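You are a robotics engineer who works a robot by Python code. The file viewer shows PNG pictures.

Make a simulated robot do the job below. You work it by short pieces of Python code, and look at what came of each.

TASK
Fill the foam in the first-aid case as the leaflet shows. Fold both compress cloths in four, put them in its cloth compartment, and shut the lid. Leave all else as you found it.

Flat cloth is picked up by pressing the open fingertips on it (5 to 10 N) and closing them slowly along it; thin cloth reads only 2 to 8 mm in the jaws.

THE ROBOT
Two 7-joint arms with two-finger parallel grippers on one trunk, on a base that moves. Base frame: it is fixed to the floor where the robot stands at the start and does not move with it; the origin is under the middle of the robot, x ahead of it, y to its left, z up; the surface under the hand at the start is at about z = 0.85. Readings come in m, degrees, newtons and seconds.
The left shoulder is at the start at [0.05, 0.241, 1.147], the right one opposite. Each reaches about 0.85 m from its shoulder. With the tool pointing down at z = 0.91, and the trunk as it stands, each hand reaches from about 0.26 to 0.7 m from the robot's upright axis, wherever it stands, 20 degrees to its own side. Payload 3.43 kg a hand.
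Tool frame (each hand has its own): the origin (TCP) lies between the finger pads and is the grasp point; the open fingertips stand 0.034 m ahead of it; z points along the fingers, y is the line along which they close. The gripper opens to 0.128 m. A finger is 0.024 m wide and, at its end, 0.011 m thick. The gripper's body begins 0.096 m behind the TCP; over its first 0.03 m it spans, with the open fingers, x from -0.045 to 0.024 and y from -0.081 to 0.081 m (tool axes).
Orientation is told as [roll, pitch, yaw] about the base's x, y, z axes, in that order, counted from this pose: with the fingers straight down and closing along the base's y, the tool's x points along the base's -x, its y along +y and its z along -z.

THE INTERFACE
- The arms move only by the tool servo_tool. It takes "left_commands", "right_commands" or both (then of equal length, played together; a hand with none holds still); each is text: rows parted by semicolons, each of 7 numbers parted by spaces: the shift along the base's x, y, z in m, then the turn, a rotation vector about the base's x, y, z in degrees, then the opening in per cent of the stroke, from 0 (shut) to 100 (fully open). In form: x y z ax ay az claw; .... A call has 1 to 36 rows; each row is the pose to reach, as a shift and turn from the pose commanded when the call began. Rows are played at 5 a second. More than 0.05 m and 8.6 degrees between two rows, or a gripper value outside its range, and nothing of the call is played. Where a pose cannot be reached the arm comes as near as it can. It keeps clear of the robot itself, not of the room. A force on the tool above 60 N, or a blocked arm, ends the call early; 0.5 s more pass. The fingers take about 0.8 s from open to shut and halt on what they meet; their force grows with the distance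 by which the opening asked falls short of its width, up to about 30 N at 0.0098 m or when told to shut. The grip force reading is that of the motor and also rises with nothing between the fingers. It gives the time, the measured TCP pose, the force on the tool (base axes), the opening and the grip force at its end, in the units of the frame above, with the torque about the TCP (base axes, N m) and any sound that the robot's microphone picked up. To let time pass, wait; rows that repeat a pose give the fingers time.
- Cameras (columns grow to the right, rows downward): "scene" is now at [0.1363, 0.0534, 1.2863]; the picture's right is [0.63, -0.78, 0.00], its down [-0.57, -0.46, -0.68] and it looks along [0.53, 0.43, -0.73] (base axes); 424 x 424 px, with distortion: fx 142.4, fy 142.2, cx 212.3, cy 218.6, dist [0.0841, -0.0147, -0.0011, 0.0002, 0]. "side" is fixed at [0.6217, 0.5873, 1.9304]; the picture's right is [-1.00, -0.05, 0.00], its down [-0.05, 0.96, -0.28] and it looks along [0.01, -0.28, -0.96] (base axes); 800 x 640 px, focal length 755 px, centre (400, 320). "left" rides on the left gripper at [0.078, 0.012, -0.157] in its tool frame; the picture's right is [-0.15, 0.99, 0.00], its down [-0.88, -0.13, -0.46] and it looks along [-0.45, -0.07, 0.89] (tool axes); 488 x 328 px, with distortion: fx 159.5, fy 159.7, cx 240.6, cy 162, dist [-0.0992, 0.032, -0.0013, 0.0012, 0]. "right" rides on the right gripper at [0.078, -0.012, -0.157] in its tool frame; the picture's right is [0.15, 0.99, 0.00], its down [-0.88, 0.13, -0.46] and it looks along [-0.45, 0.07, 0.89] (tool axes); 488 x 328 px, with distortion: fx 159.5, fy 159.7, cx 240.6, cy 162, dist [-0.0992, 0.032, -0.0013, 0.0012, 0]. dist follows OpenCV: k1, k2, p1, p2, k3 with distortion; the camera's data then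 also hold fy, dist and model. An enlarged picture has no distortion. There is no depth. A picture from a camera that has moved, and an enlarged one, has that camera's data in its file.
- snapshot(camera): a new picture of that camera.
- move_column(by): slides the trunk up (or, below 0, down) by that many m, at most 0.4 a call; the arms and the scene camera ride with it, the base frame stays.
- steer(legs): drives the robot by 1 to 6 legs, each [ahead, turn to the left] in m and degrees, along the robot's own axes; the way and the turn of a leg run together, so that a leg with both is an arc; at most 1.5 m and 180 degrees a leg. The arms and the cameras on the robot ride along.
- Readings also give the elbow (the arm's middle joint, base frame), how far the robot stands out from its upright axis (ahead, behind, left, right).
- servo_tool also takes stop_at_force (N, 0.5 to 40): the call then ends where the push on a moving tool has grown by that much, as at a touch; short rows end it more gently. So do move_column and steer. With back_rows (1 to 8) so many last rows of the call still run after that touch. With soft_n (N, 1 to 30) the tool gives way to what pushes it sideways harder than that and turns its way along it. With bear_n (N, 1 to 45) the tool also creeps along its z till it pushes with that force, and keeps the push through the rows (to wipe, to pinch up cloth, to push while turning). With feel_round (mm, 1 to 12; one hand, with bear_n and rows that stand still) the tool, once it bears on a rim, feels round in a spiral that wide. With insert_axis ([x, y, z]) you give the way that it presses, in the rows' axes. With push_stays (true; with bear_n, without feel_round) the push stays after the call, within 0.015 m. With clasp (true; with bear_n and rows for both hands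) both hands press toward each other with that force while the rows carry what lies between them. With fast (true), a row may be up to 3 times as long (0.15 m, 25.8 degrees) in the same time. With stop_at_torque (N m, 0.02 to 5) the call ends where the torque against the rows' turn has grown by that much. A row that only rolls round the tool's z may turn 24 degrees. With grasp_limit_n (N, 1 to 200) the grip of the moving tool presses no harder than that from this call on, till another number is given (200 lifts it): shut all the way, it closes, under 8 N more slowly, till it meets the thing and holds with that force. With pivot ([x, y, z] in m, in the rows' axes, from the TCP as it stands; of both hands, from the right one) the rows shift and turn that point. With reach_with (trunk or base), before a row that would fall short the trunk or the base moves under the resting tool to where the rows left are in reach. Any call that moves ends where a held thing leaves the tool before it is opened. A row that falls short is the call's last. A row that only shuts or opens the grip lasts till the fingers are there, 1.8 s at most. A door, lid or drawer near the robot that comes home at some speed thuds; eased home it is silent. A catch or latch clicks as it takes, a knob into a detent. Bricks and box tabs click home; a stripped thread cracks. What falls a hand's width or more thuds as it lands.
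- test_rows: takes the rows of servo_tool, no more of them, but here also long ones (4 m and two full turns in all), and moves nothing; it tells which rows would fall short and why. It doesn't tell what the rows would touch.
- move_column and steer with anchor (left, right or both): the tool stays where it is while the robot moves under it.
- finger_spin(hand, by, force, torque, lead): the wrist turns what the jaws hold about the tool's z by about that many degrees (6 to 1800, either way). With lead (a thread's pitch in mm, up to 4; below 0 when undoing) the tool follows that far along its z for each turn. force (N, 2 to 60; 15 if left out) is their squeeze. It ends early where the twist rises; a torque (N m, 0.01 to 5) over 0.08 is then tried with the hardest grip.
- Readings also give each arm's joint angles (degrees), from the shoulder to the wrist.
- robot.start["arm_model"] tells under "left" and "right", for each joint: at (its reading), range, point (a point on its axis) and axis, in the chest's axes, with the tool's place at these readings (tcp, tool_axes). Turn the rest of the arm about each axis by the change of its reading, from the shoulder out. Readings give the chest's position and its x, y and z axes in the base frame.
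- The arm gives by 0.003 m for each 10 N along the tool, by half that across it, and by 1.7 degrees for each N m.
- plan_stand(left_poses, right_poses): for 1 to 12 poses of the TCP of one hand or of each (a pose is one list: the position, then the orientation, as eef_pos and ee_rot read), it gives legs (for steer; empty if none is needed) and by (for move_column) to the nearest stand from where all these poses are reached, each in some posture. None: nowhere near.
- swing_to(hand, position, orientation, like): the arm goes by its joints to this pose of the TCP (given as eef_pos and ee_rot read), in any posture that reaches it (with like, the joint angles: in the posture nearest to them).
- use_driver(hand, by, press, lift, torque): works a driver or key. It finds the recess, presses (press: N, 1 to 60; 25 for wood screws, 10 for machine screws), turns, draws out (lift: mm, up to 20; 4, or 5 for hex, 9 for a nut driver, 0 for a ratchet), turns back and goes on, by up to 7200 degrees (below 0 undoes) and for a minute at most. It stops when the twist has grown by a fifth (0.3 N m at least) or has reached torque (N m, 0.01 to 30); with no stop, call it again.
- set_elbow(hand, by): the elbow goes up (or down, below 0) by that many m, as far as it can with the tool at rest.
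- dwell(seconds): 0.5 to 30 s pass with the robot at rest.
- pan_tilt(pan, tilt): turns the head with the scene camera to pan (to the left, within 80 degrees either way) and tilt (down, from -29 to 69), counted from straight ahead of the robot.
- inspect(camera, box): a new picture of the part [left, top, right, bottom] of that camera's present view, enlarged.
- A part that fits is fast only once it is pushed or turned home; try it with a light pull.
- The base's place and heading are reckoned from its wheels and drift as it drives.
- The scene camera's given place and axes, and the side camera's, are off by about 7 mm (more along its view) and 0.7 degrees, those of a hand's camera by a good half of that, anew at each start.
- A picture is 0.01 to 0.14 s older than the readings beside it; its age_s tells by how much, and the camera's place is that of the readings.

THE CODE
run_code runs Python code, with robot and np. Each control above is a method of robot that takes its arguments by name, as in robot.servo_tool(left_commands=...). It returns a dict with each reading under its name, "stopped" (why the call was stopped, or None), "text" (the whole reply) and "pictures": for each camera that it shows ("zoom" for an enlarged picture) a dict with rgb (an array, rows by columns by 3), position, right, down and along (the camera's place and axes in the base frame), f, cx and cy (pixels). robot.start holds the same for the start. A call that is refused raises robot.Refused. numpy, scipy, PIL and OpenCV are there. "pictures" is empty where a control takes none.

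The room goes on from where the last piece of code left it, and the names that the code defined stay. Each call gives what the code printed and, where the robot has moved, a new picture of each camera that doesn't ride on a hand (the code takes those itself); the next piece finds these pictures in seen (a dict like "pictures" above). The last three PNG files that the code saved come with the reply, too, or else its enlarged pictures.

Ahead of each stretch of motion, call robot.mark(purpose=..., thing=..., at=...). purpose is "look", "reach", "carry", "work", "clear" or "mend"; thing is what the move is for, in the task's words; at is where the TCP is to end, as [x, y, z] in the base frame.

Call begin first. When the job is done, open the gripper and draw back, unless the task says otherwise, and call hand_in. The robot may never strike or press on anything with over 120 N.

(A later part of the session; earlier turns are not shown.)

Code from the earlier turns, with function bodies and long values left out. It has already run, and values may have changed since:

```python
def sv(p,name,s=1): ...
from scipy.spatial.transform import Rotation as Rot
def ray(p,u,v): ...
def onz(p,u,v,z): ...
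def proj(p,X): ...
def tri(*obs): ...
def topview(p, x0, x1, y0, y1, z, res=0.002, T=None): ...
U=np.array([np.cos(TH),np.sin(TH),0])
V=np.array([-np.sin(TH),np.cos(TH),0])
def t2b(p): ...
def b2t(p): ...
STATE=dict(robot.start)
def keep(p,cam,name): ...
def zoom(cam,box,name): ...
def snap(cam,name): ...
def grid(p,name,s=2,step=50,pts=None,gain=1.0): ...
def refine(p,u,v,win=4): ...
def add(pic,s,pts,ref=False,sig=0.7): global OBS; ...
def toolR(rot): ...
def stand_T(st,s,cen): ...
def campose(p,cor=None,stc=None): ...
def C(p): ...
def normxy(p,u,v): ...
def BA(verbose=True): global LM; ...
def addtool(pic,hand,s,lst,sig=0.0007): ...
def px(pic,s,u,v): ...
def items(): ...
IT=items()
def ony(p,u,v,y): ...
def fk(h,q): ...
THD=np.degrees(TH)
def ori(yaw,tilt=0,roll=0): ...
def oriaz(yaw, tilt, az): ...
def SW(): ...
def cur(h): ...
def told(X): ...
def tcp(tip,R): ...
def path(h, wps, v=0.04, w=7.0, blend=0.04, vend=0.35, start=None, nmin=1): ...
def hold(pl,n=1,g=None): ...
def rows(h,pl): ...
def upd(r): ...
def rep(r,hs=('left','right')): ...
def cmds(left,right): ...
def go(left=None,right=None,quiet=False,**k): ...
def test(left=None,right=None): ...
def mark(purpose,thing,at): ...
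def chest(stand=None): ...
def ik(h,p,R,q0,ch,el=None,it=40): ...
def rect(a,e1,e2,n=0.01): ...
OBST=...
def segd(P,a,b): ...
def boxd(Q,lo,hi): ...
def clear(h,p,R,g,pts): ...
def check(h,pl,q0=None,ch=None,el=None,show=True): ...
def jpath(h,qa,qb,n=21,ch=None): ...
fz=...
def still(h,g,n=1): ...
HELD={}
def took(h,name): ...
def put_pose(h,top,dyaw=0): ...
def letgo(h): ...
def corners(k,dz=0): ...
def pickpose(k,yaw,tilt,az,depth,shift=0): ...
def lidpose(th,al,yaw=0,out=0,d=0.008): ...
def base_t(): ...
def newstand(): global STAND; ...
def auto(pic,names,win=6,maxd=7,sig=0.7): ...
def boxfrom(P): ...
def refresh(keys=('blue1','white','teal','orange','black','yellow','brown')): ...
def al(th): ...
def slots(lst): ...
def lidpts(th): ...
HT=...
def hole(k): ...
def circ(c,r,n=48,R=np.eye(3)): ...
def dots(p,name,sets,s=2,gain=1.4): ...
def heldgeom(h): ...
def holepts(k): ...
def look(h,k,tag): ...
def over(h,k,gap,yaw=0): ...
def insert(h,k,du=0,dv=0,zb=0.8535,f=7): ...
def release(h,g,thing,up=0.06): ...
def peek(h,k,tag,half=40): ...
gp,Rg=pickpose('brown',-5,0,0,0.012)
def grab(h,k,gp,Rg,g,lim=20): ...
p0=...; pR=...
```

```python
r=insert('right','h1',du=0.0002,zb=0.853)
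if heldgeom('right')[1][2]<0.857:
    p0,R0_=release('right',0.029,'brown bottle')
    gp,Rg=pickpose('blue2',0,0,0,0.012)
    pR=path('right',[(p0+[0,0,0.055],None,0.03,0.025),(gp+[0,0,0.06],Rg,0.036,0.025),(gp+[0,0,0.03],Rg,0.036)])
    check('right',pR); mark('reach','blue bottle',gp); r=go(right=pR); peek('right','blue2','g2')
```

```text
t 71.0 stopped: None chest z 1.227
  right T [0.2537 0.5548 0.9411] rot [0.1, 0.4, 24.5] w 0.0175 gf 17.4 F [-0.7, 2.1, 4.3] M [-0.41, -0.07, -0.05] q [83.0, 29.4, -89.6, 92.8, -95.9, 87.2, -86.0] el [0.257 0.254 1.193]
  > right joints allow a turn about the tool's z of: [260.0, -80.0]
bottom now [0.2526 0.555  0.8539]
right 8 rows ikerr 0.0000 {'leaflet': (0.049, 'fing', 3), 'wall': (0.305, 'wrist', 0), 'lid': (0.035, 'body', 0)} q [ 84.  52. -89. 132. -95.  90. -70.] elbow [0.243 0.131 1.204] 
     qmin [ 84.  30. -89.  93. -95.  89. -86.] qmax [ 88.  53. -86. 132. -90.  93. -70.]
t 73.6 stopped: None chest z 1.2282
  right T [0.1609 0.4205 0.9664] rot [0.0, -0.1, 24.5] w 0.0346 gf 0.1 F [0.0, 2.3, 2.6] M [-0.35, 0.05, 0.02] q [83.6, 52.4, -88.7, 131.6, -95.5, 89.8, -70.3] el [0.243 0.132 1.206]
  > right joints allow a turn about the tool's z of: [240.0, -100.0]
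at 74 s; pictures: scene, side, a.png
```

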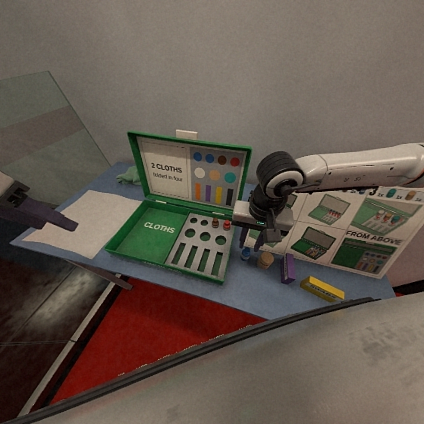

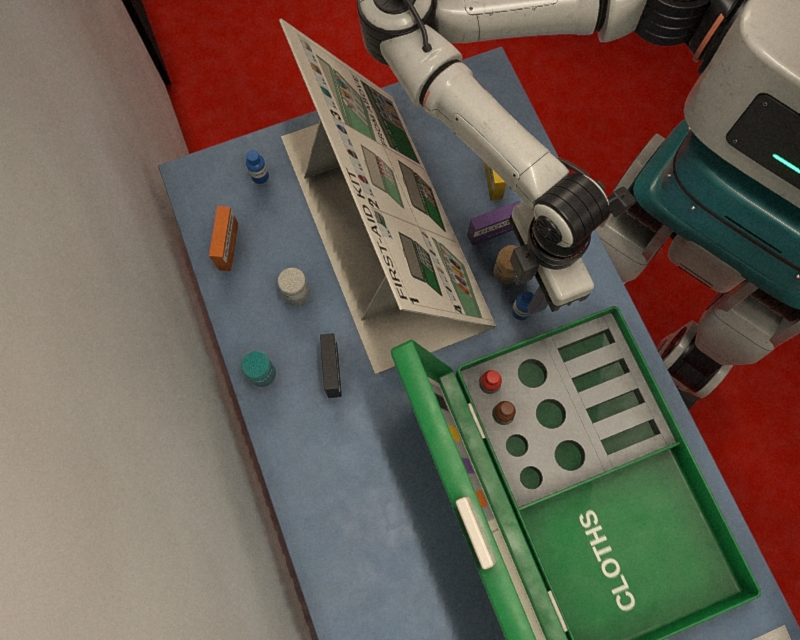

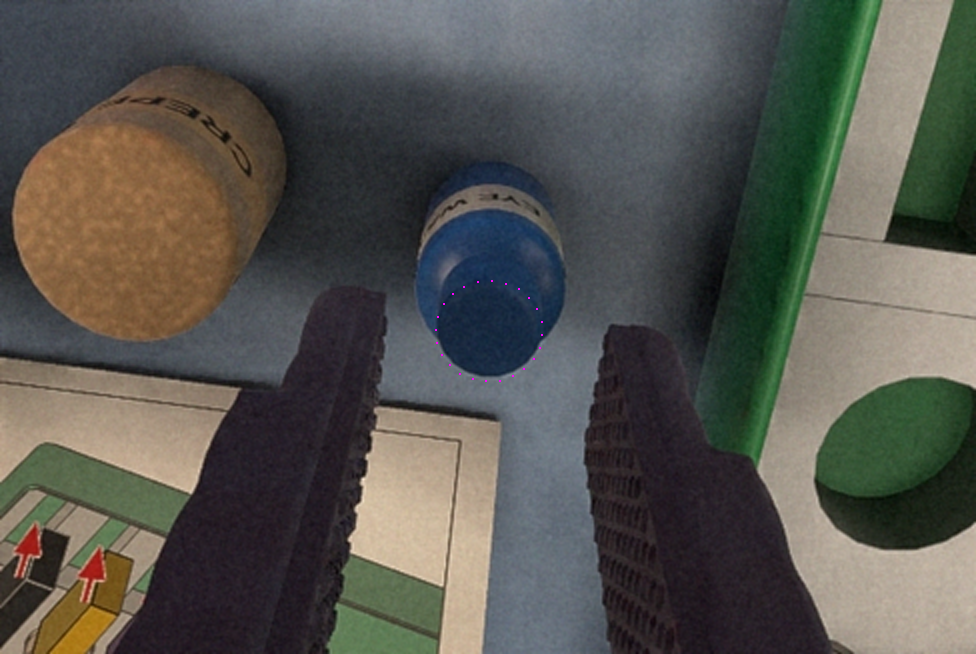

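```python
if grab('right','blue2',gp,Rg,0.035):
    p1,R1=over('right','h2',0.007); p0,R0_=cur('right')
    pR=path('right',[(p0+[0,0,0.09],None,0,0.025),(p1+[0,0,0.055]-0.01*U,R1,0,0.02),(p1,R1,0)],vend=0.2)
    check('right',pR); mark('carry','blue bottle',p1-[0,0,0.03]); r=go(right=pR); look('right','h2','i3')
```

```text
t 75.9 stopped: None chest z 1.2281
  right T [0.1599 0.4209 0.935 ] rot [-0.2, -0.1, 24.6] w 0.0175 gf 16.7 F [0.2, 2.1, 2.1] M [-0.46, 0.04, 0.06] q [79.7, 51.9, -91.4, 130.7, -101.0, 87.1, -70.4] el [0.243 0.133 1.191]
  > right joints allow a turn about the tool's z of: [240.0, -100.0]
right blue2 top in tool [-0.0003 -0.0004  0.0215]
right 11 rows ikerr 0.0000 {'leaflet': (0.063, 'fing', 0), 'wall': (0.305, 'upper', 5), 'lid': (0.041, 'body', 10)} q [ 86.  20. -88.  83. -94.  90. -87.] elbow [0.25  0.303 1.21 ] 
     qmin [ 82.  20. -90.  83. -98.  89. -87.] qmax [ 91.  52. -83. 132. -86.  96. -70.]
t 78.4 stopped: None chest z 1.2303
  right T [0.2526 0.6024 0.9734] rot [0.0, 0.0, 24.1] w 0.0175 gf 17.7 F [-0.4, 2.8, 3.3] M [-0.34, -0.15, -0.05] q [86.0, 20.6, -88.1, 83.6, -93.8, 90.1, -86.2] el [0.25  0.302 1.21 ]
  > right joints allow a turn about the tool's z of: [260.0, -80.0]
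bottom [0.2528 0.6027 0.8869] hole [0.2527 0.6026 0.8799]
at 78 s; pictures: scene, side, a.png, b.png
```

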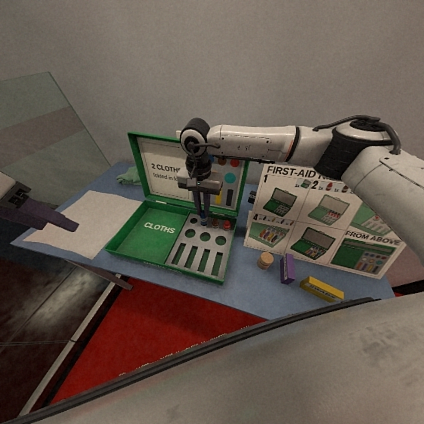

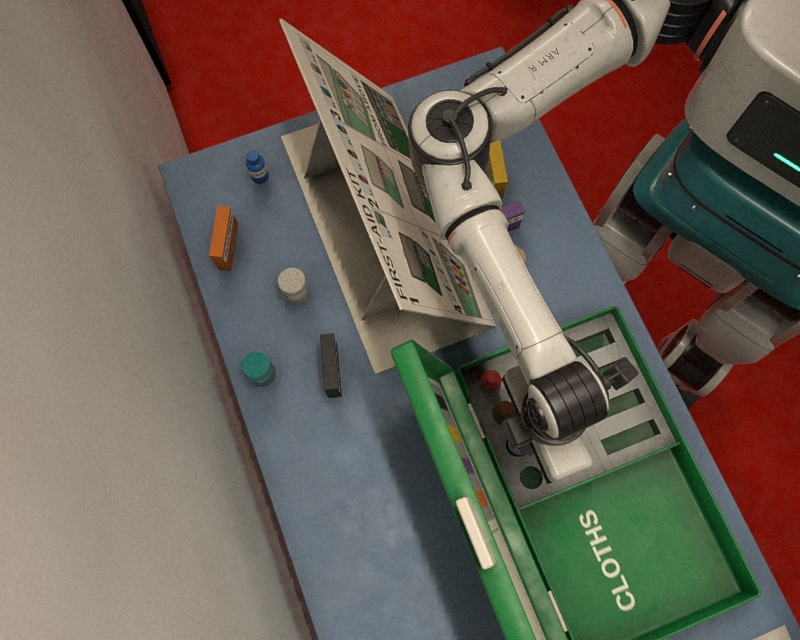

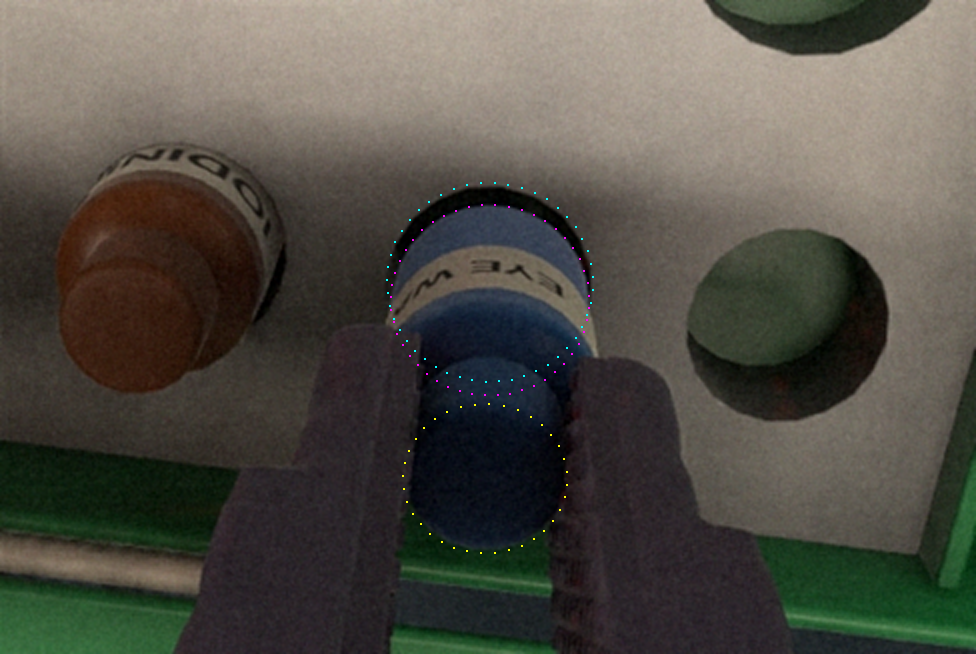

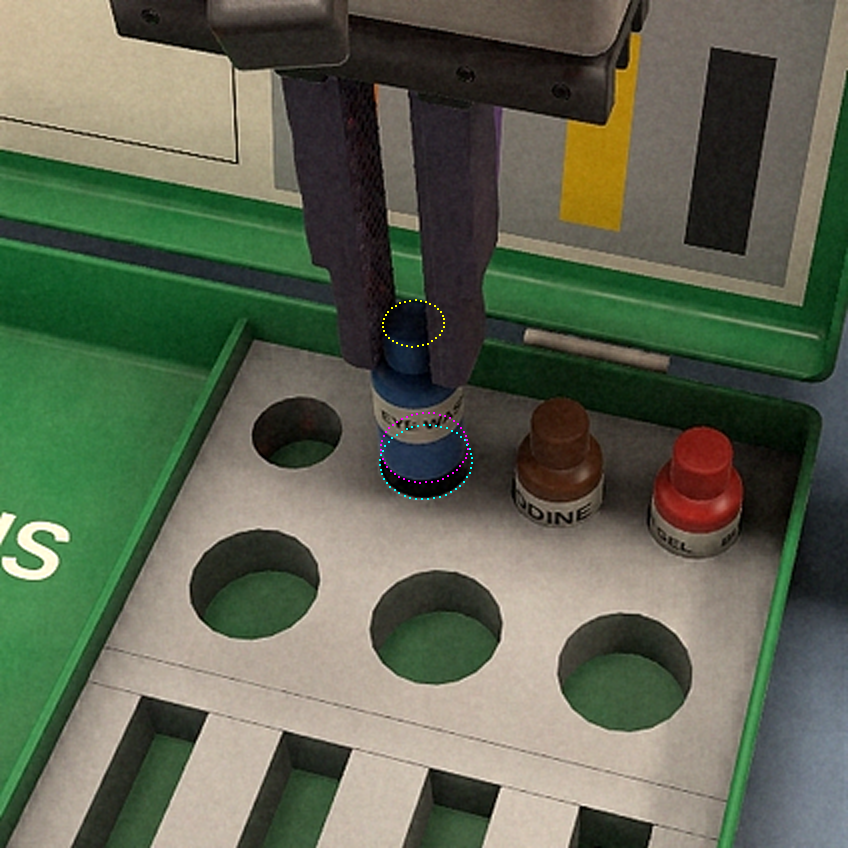

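```python
r=insert('right','h2',du=0.0002,zb=0.8535)
gp,Rg=pickpose('blue1',-90,0,0,0.012); p0,R0_=cur('right')
g=b2t(gp)
pR=path('right',[(p0+[0,0,0.07],None,0.03,0.03),(t2b([0.25,0.42,1.15]),ori(THD-30),0.035,0.08),(t2b([0.32,0.2,1.19]),ori(THD-70),0.04,0.06),(t2b([g[0]+0.015,g[1]+0.005,1.19]),Rg,0.04,0.04),(gp+[0,0,0.1]+0.015*U,Rg,0.04,0.02),(gp+[0,0,0.035]+0.003*U,Rg,0.04)],start=(p0,R0_,0.029))
check('right',pR); test(right=pR)
```

```text
t 80.2 stopped: None chest z 1.2303
  right T [0.2528 0.6022 0.9404] rot [-0.1, 0.0, 24.1] w 0.0175 gf 17.5 F [-0.6, 1.0, 2.7] M [-0.07, -0.16, 0.01] q [83.1, 20.4, -89.8, 82.8, -96.2, 87.0, -86.6] el [0.249 0.303 1.194]
  > right joints allow a turn about the tool's z of: [260.0, -80.0]
bottom now [0.2531 0.6023 0.8539]
right 25 rows ikerr 0.0000 {'leaflet': (0.029, 'body', 24), 'wall': (0.088, 'body', 19), 'lid': (0.037, 'body', 0)} q [ 124.   78. -139.   66.  -78.   79.  -75.] elbow [0.164 0.007 1.261] 
     qmin [  85.   21. -139.   52.  -95.   79.  -86.] qmax [155.  78. -75. 110. -72. 114. -54.]
every row is in reach
at 80 s; pictures: scene, side
```

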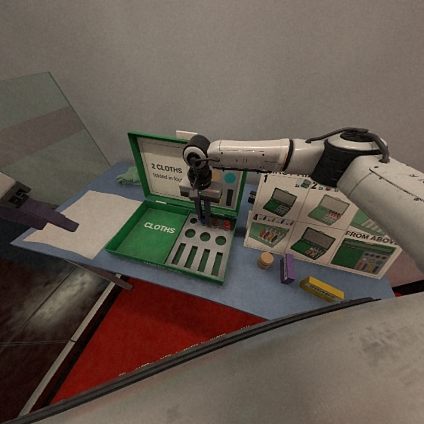

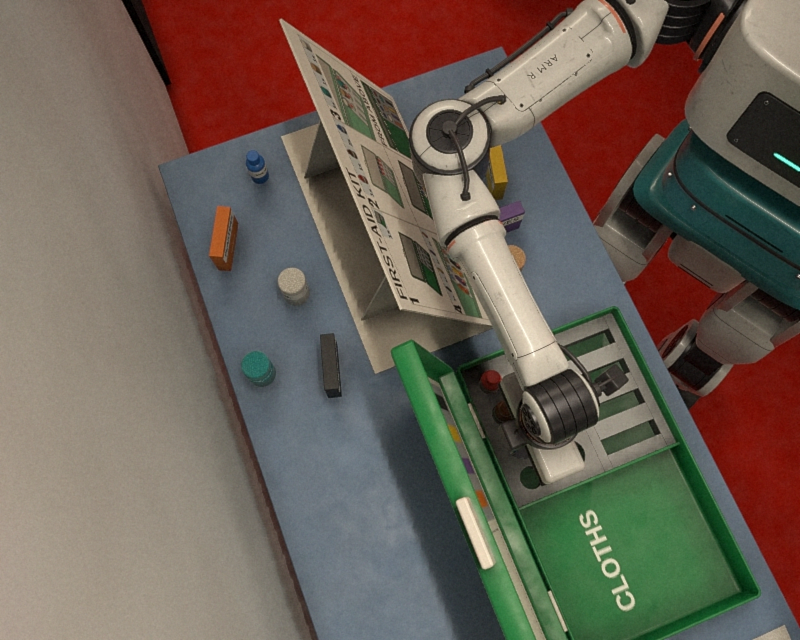

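```python
p0,R0_=release('right',0.029,'blue bottle')
pR=path('right',[(p0+[0,0,0.07],None,0.03,0.03),(t2b([0.25,0.42,1.14]),oriaz(THD-30,10,THD+20),0.035,0.08),(t2b([0.33,0.2,1.185]),oriaz(THD-70,15,THD),0.04,0.06),(t2b([g[0]+0.02,g[1]+0.005,1.185]),oriaz(THD-90,8,THD-10),0.04,0.04),(gp+[0,0,0.11]+0.018*U,Rg,0.04,0.02),(gp+[0,0,0.04]+0.006*U,Rg,0.04)])
check('right',pR); mark('reach','blue bottle behind the leaflet',gp); r=go(right=pR); peek('right','blue1','g3')
p=zoom('scene',[250,100,424,274],'s6'); grid(p,'b.png',2,gain=1.2)
```

```text
right 25 rows ikerr 0.0000 {'leaflet': (0.032, 'body', 24), 'wall': (0.086, 'body', 21), 'lid': (0.037, 'body', 0)} q [ 88.  81. -91.  65. -89.  87. -75.] elbow [0.163 0.004 1.227] 
     qmin [  85.   21.  -91.   61. -102.   87.  -86.] qmax [112.  85. -73. 120. -81. 114. -52.]
t 86.5 stopped: None chest z 1.2284
  right T [0.4574 0.0636 0.9753] rot [0.0, 0.1, -65.5] w 0.0386 gf 0.0 F [-0.1, 1.6, 1.9] M [-0.34, 0.03, 0.01] q [82.2, 80.7, -83.8, 65.4, -90.5, 88.2, -74.8] el [0.163 0.004 1.221]
  > right joints allow a turn about the tool's z of: [240.0, -90.0]
at 87 s; pictures: scene, side, a.png, b.png
```

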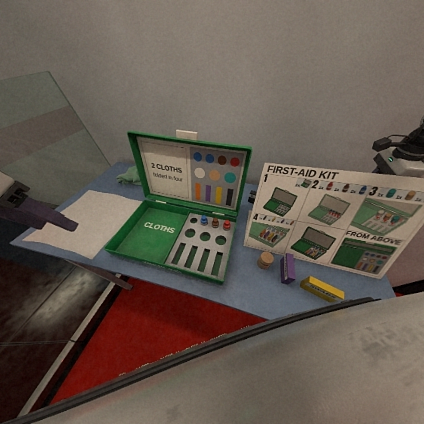

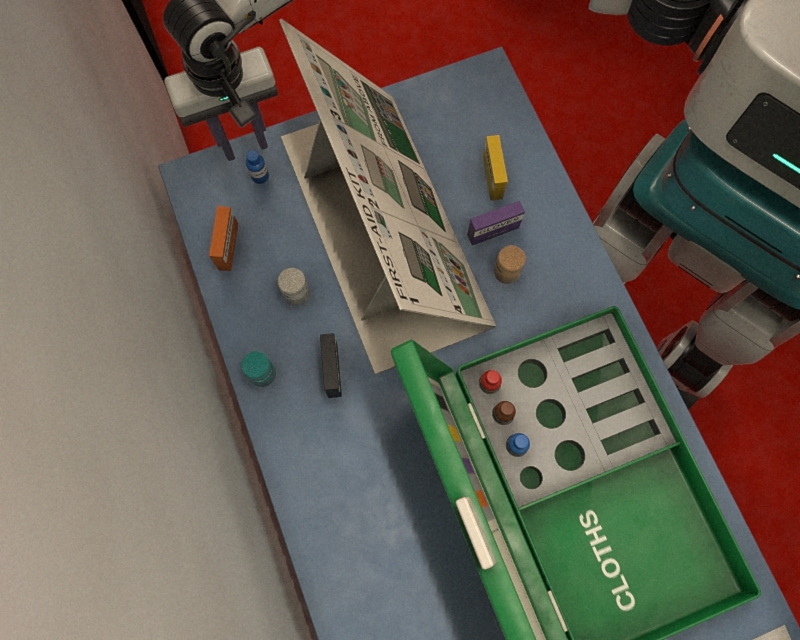

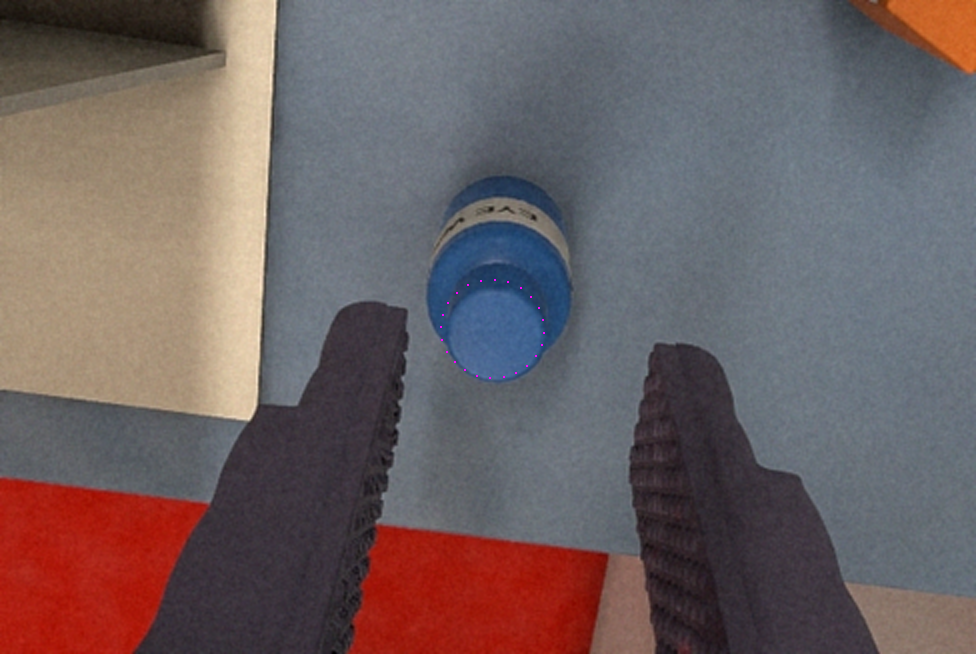

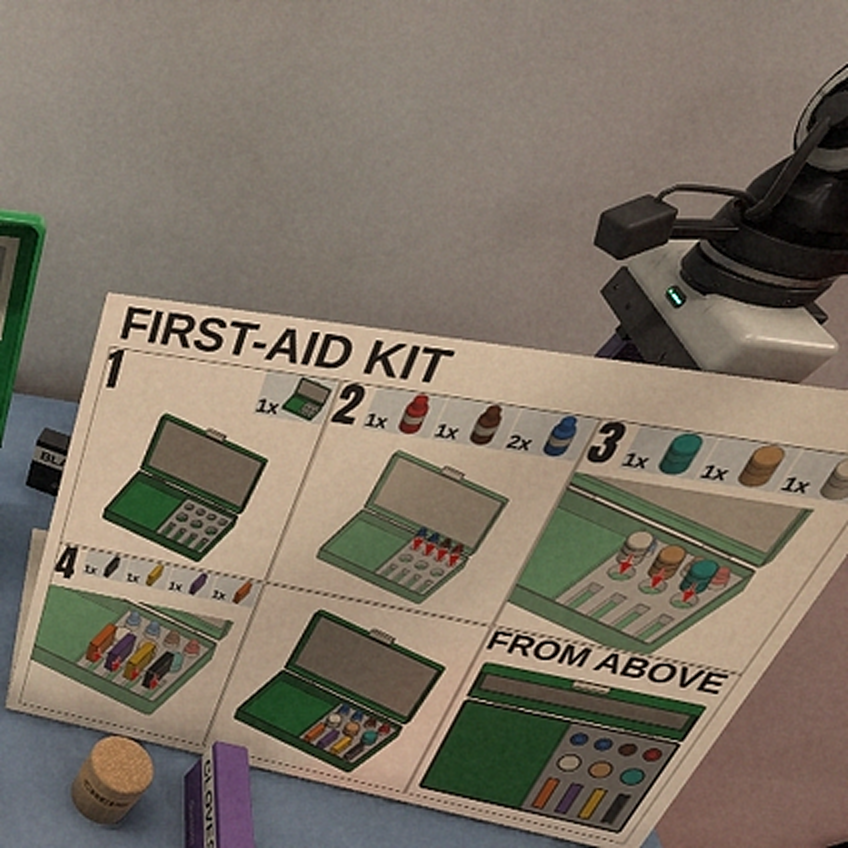

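```python
IT['blue1']['c']=onz(*px('g3',2,496,334),0.913); print(b2t(IT['blue1']['c']))
gp,Rg=pickpose('blue1',-90,0,0,0.012)
check('right',path('right',[(gp,Rg,0.038)]))
def itemclear(h,pl):
    H=HELD[h]; w={}
    for i,(p,R,g) in enumerate(pl):
        D=R@H['R'].T; top=p+R@H['off']; bot=top-D[:,2]*HT[H['name']]
        for nm,P in OBST.items():
            if H['ang'] is None: d=segd(P,top,bot).min()-0.02
            else:
                a=np.radians(H['ang']); B=D@Rot.from_euler('z',a).as_matrix(); d=boxd((P-top)@B,[-.04,-.01,-.06],[.04,.01,0]).min()
            if nm not in w or d<w[nm][0]: w[nm]=(round(float(d),3),i)
    print('item clearance',w)
if grab('right','blue1',gp,Rg,0.038):
    p1,R1=over('right','h3',0.007); p0,R0_=cur('right'); g=b2t(p0)
    pR=path('right',[(p0+[0,0,0.05]+0.012*U,None,0,0.02),(t2b([g[0]+0.02,g[1]+0.01,1.235]),oriaz(THD-85,10,THD-10),0,0.06),(t2b([0.29,0.25,1.235]),oriaz(THD-50,18,THD+10),0,0.07),(t2b([0.225,0.52,1.07]),oriaz(THD-10,4,THD+20),0,0.07),(p1+[0,0,0.055]-0.008*U,R1,0,0.025),(p1,R1,0)],vend=0.2)
    check('right',pR); itemclear('right',pR); print(len(pR))
```

```text
[0.4526 0.063  0.913 ]
right 3 rows ikerr 0.0000 {'leaflet': (0.027, 'fore', 2), 'wall': (0.099, 'body', 0), 'lid': (0.304, 'cam', 0)} q [ 78.  81. -86.  66. -88.  81. -74.] elbow [0.161 0.003 1.215] 
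     qmin [ 78.  81. -86.  66. -90.  81. -75.] qmax [ 81.  81. -85.  66. -88.  86. -74.]
t 89.0 stopped: None chest z 1.2283
  right T [0.4527 0.0636 0.9353] rot [-0.1, 0.0, -65.5] w 0.0178 gf 17.9 F [0.9, 2.2, 1.2] M [-0.16, 0.21, -0.11] q [77.1, 80.8, -85.5, 66.0, -88.5, 81.7, -74.5] el [0.161 0.003 1.214]
  > right joints allow a turn about the tool's z of: [240.0, -90.0]
right blue1 top in tool [-0.0007 -0.      0.0223]
right 29 rows ikerr 0.0000 {'leaflet': (0.031, 'body', 0), 'wall': (0.091, 'body', 2), 'lid': (0.042, 'body', 28)} q [ 102.    8. -113.   71.  -71.   74.  -92.] elbow [0.225 0.36  1.285] 
     qmin [  79.    8. -114.   61. -106.   74.  -92.] qmax [151.  80. -73. 121. -69. 114. -61.]
item clearance {'leaflet': (0.019, 12), 'wall': (0.118, 6), 'lid': (0.029, 28)}
29
at 89 s; pictures: scene, side
```

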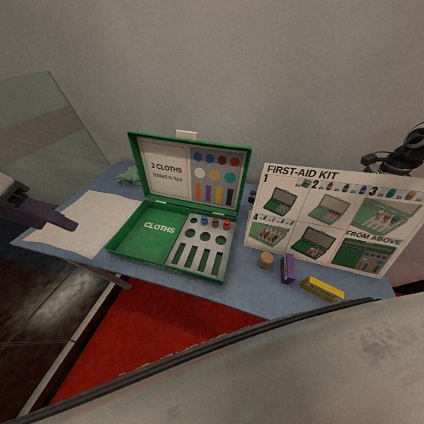

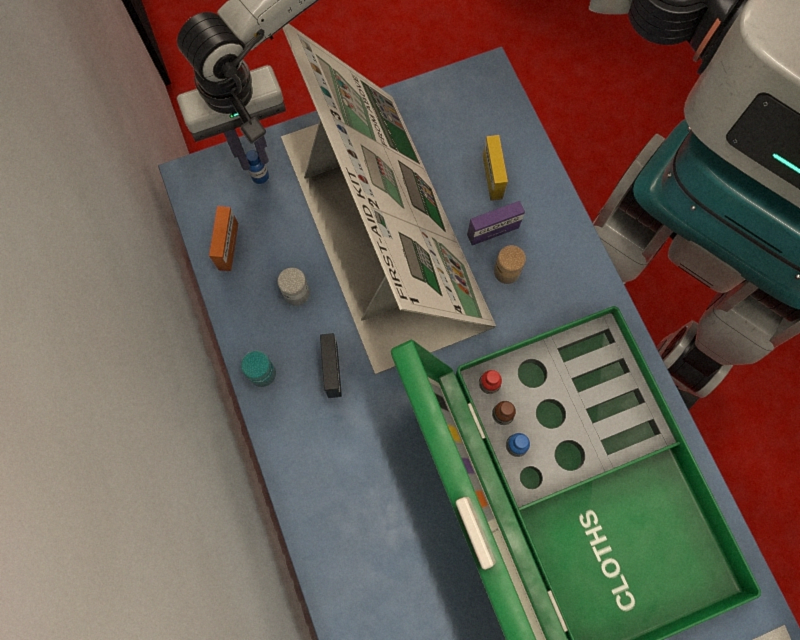

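```python
pR=path('right',[(p0+[0,0,0.05]+0.012*U,None,0,0.02),(t2b([g[0]+0.025,g[1]+0.01,1.23]),oriaz(THD-85,18,THD-10),0,0.06),(t2b([0.33,0.24,1.23]),oriaz(THD-50,26,THD+5),0,0.06),(t2b([0.235,0.46,1.12]),oriaz(THD-20,14,THD+30),0,0.07),(p1+[0,0,0.055]-0.008*U,R1,0,0.025),(p1,R1,0)],vend=0.2)
check('right',pR); itemclear('right',pR)
t=robot.test_rows(**cmds(None,pR))['text']; print(t)
if 'every row' in t:
    mark('carry','blue bottle',p1-[0,0,0.03]); r=go(right=pR); look('right','h3','i4')
```

```text
right 28 rows ikerr 0.0000 {'leaflet': (0.031, 'body', 0), 'wall': (0.092, 'body', 1), 'lid': (0.042, 'body', 27)} q [ 87.  11. -89.  71. -93.  90. -89.] elbow [0.235 0.35  1.214] 
     qmin [  79.   11.  -89.   64. -108.   85.  -89.] qmax [112.  82. -69. 124. -85. 114. -57.]
item clearance {'leaflet': (0.003, 14), 'wall': (0.105, 6), 'lid': (0.029, 27)}
every row is in reach
t 94.9 stopped: None chest z 1.2287
  right T [0.2514 0.6497 0.9743] rot [0.2, -0.1, 24.3] w 0.0178 gf 17.3 F [1.0, -0.2, 2.7] M [0.15, 0.14, -0.02] q [86.7, 11.6, -88.2, 71.9, -93.6, 89.8, -89.0] el [0.235 0.349 1.211]
  > right joints allow a turn about the tool's z of: [260.0, -80.0]
bottom [0.2523 0.6501 0.887 ] hole [0.2527 0.6495 0.88  ]
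at 95 s; pictures: scene, side, a.png, b.png
```

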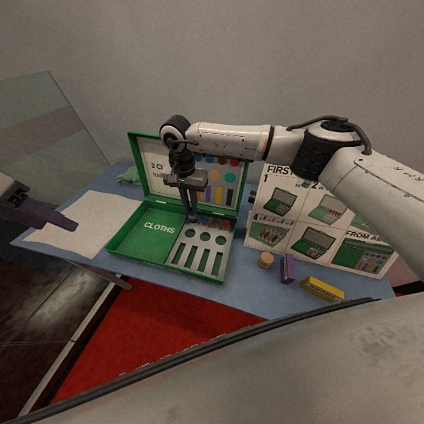

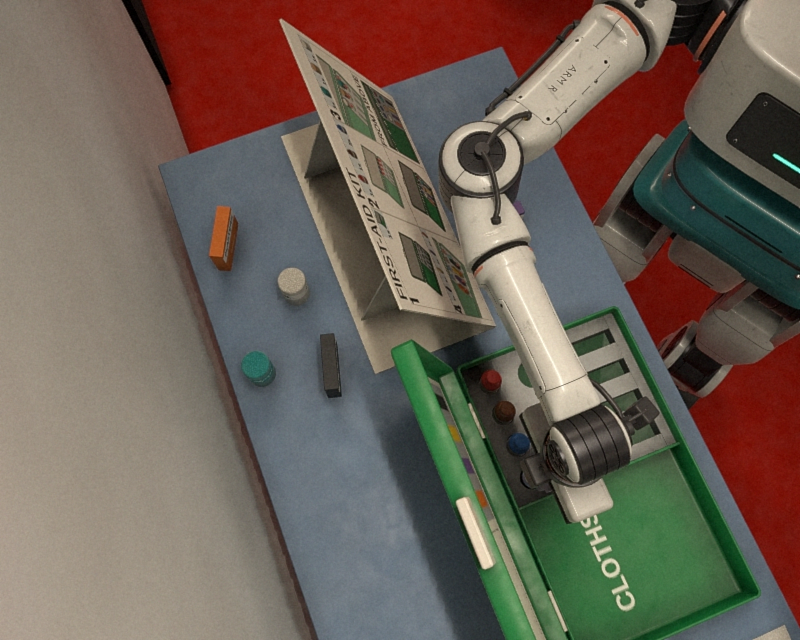

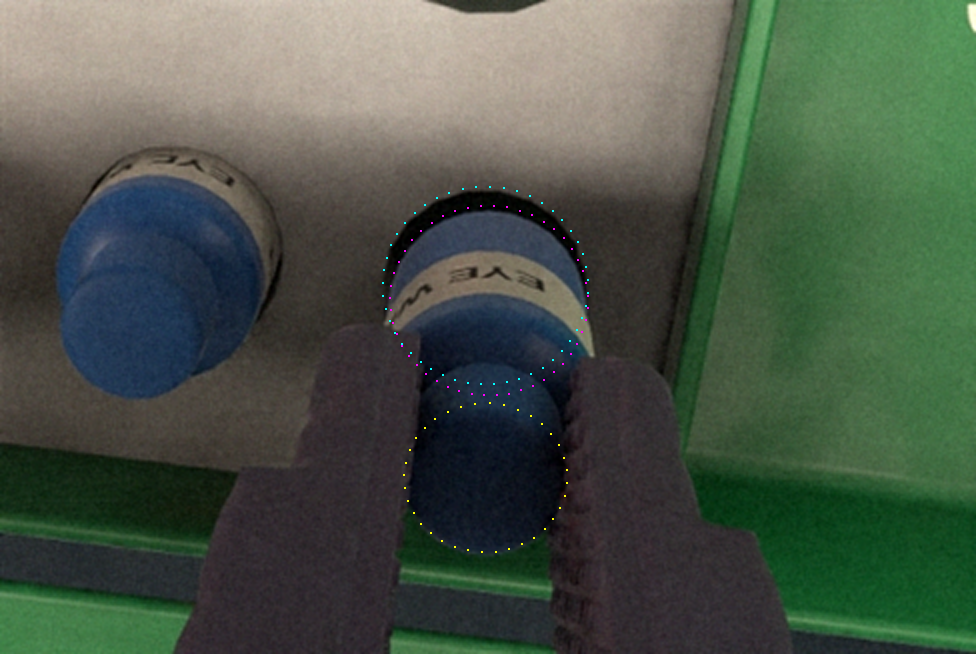

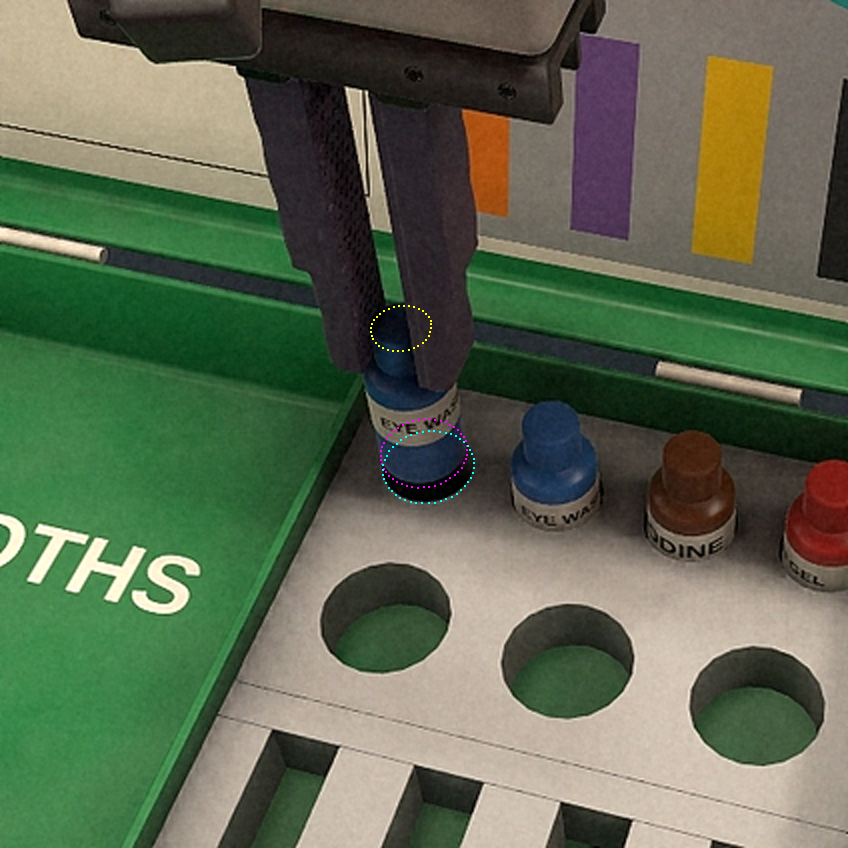

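```python
r=insert('right','h3',du=0.0001,zb=0.8535)
assert heldgeom('right')[1][2]<0.857
gp,Rg=pickpose('teal',0,12,5,0.019,0.002); p0,R0_=cur('right'); g=b2t(gp)
def toback(p0,gp,Rg,op,via,Rv,du=0.0,g0=0.03,ztop=1.185,hov=0.04):
    g=b2t(gp)
    return path('right',[(p0+[0,0,0.07],None,g0,0.03),(t2b([0.235,via[1]+0.08,1.13]),Rv[0],g0,0.07),(t2b([via[0],via[1],ztop]),Rv[1],op,0.05),(t2b([g[0]+du-0.02*(du<=0),g[1],ztop]),Rv[2],op,0.05),(gp+[0,0,0.11]+du*U,Rg,op,0.02),(gp+[0,0,hov]+du*0.3*U,Rg,op)],start=(*cur('right'),g0))
pR=toback(p0,gp,Rg,0.062,(0.33,0.35),[oriaz(THD,14,THD+20),oriaz(THD,20,THD+10),oriaz(THD,22,THD+5)])
q=check('right',pR); check('right',[(gp,Rg,0.062)],q); test(right=pR)
```

```text
t 96.7 stopped: None chest z 1.2287
  right T [0.2524 0.6487 0.9405] rot [0.2, -0.1, 24.2] w 0.0178 gf 17.8 F [-0.8, 2.8, 1.4] M [-0.47, -0.2, -0.01] q [83.7, 11.5, -89.9, 71.1, -95.6, 86.7, -89.4] el [0.234 0.348 1.195]
  > right joints allow a turn about the tool's z of: [260.0, -80.0]
bottom now [0.2532 0.6491 0.8532]
right 23 rows ikerr 0.0000 {'leaflet': (0.036, 'fing', 11), 'wall': (0.05, 'body', 20), 'lid': (0.038, 'body', 0)} q [  83.   42.  -84.   53. -102.   79. -138.] elbow [0.255 0.185 1.203] 
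     qmin [  83.   12.  -89.   53. -104.   79. -139.] qmax [106.  63. -75. 121. -86. 107. -77.]
right 1 rows ikerr 0.0000 {'leaflet': (0.014, 'fore', 0), 'wall': (0.05, 'body', 0), 'lid': (0.089, 'wrist', 0)} q [  80.   41.  -84.   51. -102.   74. -139.] elbow [0.254 0.189 1.186] 
     qmin [  80.   41.  -84.   51. -102.   74. -139.] qmax [  80.   41.  -84.   51. -102.   74. -139.]
every row is in reach
at 97 s; pictures: scene, side
```

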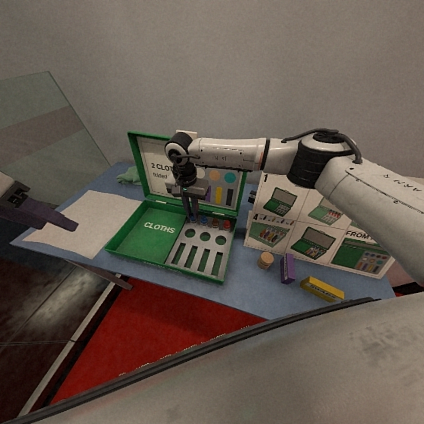

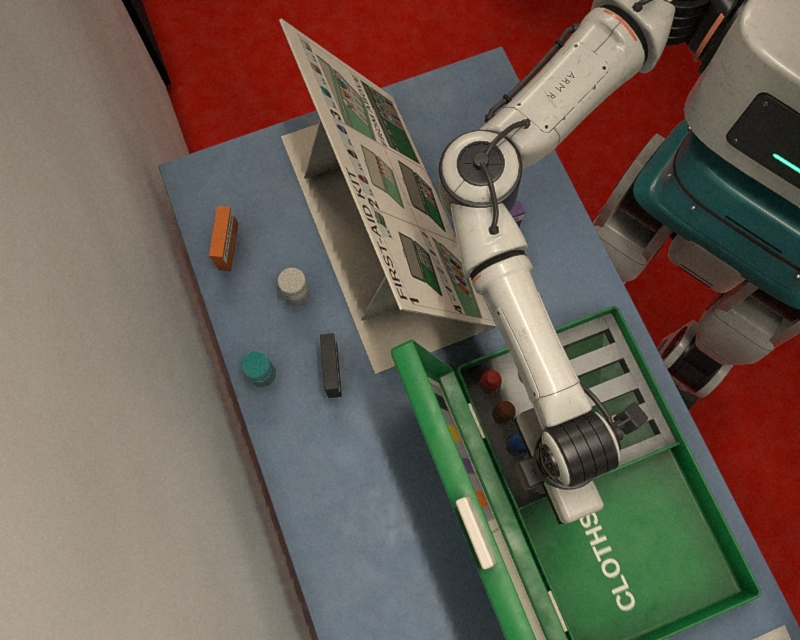

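```python
p0,R0_=release('right',0.029,'blue bottle')
pR=toback(p0,gp,Rg,0.062,(0.33,0.35),[oriaz(THD,14,THD+20),oriaz(THD,20,THD+10),oriaz(THD,22,THD+5)])
mark('reach','teal roll',gp); r=go(right=pR)
r=upd(robot.set_elbow(hand='right',by=0.05)); rep(r,['right'])
check('right',path('right',[(gp,Rg,0.062)])); peek('right','teal','g4')
```

```text
t 102.3 stopped: None chest z 1.2298
  right T [0.5445 0.3698 0.9623] rot [1.0, -11.8, 24.6] w 0.0626 gf 0.1 F [0.1, 1.1, 2.2] M [-0.02, 0.12, -0.07] q [82.5, 42.1, -81.9, 52.5, -103.2, 79.3, -139.0] el [0.255 0.186 1.201]
  > right joints allow a turn about the tool's z of: [310.0, -30.0]
t 103.6 stopped: None chest z 1.2303
  right T [0.5445 0.3698 0.9626] rot [1.1, -11.9, 24.6] w 0.0626 gf 0.0 F [0.6, 0.2, 0.1] M [0.15, 0.12, -0.19] q [96.8, 40.6, -114.2, 52.5, -80.8, 68.0, -138.5] el [0.257 0.192 1.251]
right 3 rows ikerr 0.0000 {'leaflet': (0.036, 'cam', 2), 'wall': (0.05, 'body', 1), 'lid': (0.089, 'wrist', 2)} q [  92.   40. -115.   51.  -81.   64. -138.] elbow [0.258 0.199 1.232] 
     qmin [  92.   40. -115.   51.  -81.   64. -138.] qmax [  95.   40. -114.   52.  -81.   67. -138.]
at 104 s; pictures: scene, side, a.png
```

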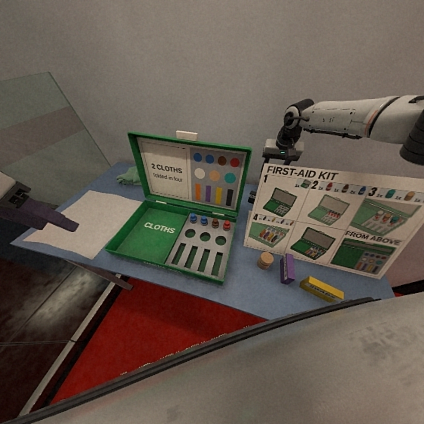

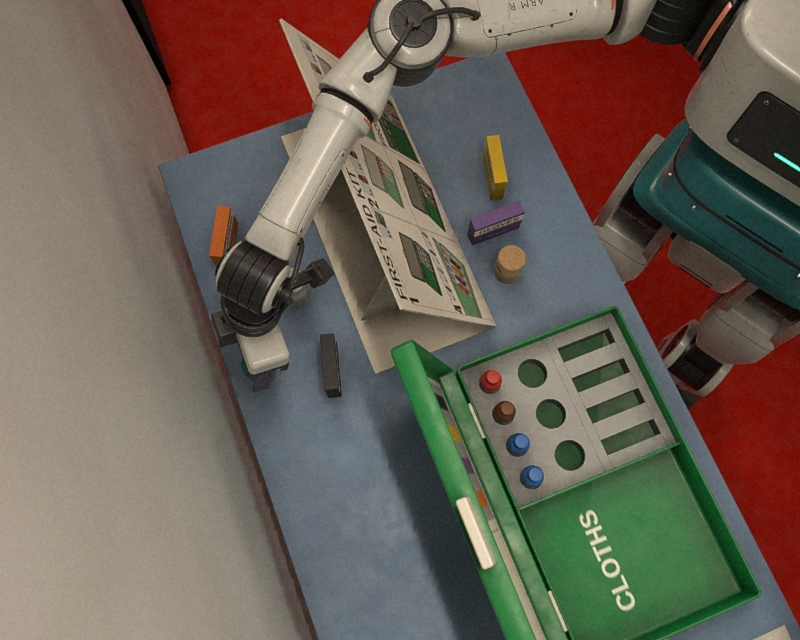

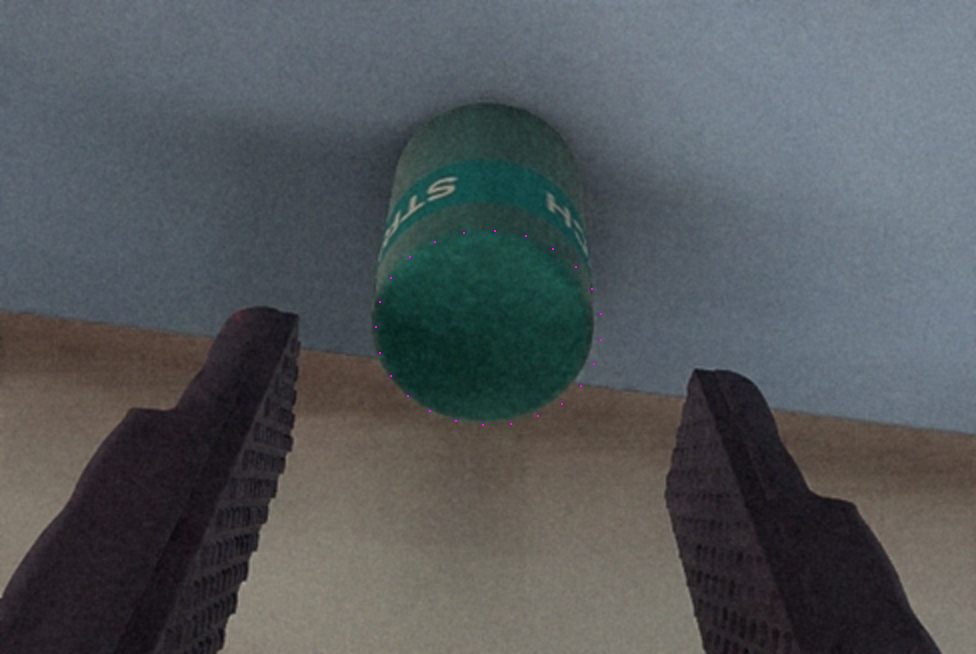

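```python
def itemclear(h,pl):
    H=HELD[h]; w={}
    for i,(p,R,g) in enumerate(pl):
        D=R@H['R'].T; top=p+R@H['off']
        for nm,P in OBST.items():
            if H['ang'] is None:
                Q=(P-top)@D; d=np.hypot(np.maximum(np.hypot(Q[:,0],Q[:,1])-0.02,0),np.maximum(np.maximum(Q[:,2],-HT[H['name']]-Q[:,2]),0)).min()
            else:
                a=np.radians(H['ang']); B=D@Rot.from_euler('z',a).as_matrix(); d=boxd((P-top)@B,[-.04,-.01,-.06],[.04,.01,0]).min()
            if nm not in w or d<w[nm][0]: w[nm]=(round(float(d),3),i)
    print('item clearance',w); return min(v[0] for v in w.values())
def minclear(h,pl):
    q=STATE[h+'_joint angles']; ch=chest(); m=1
    for p,R,g in pl:
        q,e,pts=ik(h,p,R,q,ch); m=min(m,min(d for d,k in clear(h,p,R,g,pts).values()),1 if e<0.002 else -1)
    return m
def safe(h,pl,m=0.02):
    check(h,pl); ok=minclear(h,pl)>=m and (h not in HELD or itemclear(h,pl)>=m)
    t=robot.test_rows(**cmds(**{'left':None,'right':None,h:pl}))['text']
    if 'every row' not in t: print(t); ok=False
    print('safe',ok); return ok
IT['teal']['c']=onz(*px('g4',2,483,327),0.9062); print(b2t(IT['teal']['c']))
gp,Rg=pickpose('teal',0,12,5,0.019,0.002)
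if grab('right','teal',gp,Rg,0.06):
    p1,R1=over('right','r0',0.007); p0,R0_=cur('right'); g=b2t(p0)
    pR=path('right',[(p0+[0,0,0.08],None,0,0.02),(t2b([g[0]-0.02,g[1],1.225]),oriaz(THD,24,THD+5),0,0.06),(t2b([0.27,0.38,1.225]),oriaz(THD,26,THD+15),0,0.06),(t2b([0.195,0.48,1.08]),oriaz(THD,15,THD+15),0,0.05),(p1+[0,0,0.05],R1,0,0.025),(p1,R1,0)],vend=0.2)
    if safe('right',pR):
        mark('carry','teal roll',p1-[0,0,0.03]); r=go(right=pR); look('right','r0','i5')
```

```text
[0.5497 0.369  0.9062]
t 106.3 stopped: None chest z 1.2302
  right T [0.5448 0.3687 0.9208] rot [1.0, -11.8, 24.1] w 0.0386 gf 18.2 F [0.8, 1.6, 2.0] M [-0.26, 0.03, -0.33] q [91.9, 39.5, -113.9, 50.3, -81.3, 64.0, -138.4] el [0.258 0.199 1.23 ]
  > right joints allow a turn about the tool's z of: [310.0, -30.0]
right teal top in tool [-0.0018  0.0001  0.0153]
right 24 rows ikerr 0.0000 {'leaflet': (0.039, 'cam', 0), 'wall': (0.049, 'body', 1), 'lid': (0.085, 'fing', 11)} q [ 110.   26. -119.  119.  -95.   69.  -58.] elbow [0.245 0.263 1.318] 
     qmin [  94.   26. -119.   51.  -95.   66. -138.] qmax [ 140.   59. -106.  128.  -78.   95.  -58.]
item clearance {'leaflet': (0.041, 11), 'wall': (0.05, 0), 'lid': (0.068, 12)}
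safe True
t 111.5 stopped: None chest z 1.2293
  right T [0.1856 0.5166 0.9589] rot [0.7, -12.0, 24.4] w 0.0386 gf 18.1 F [-0.1, 1.9, 1.9] M [-0.34, 0.13, -0.28] q [110.4, 25.7, -119.6, 119.3, -94.5, 69.2, -57.7] el [0.244 0.265 1.32 ]
  > right joints allow a turn about the tool's z of: [230.0, -110.0]
bottom [0.1908 0.5165 0.8863] hole [0.1907 0.5174 0.8798]
at 112 s; pictures: scene, side, a.png, b.png
```

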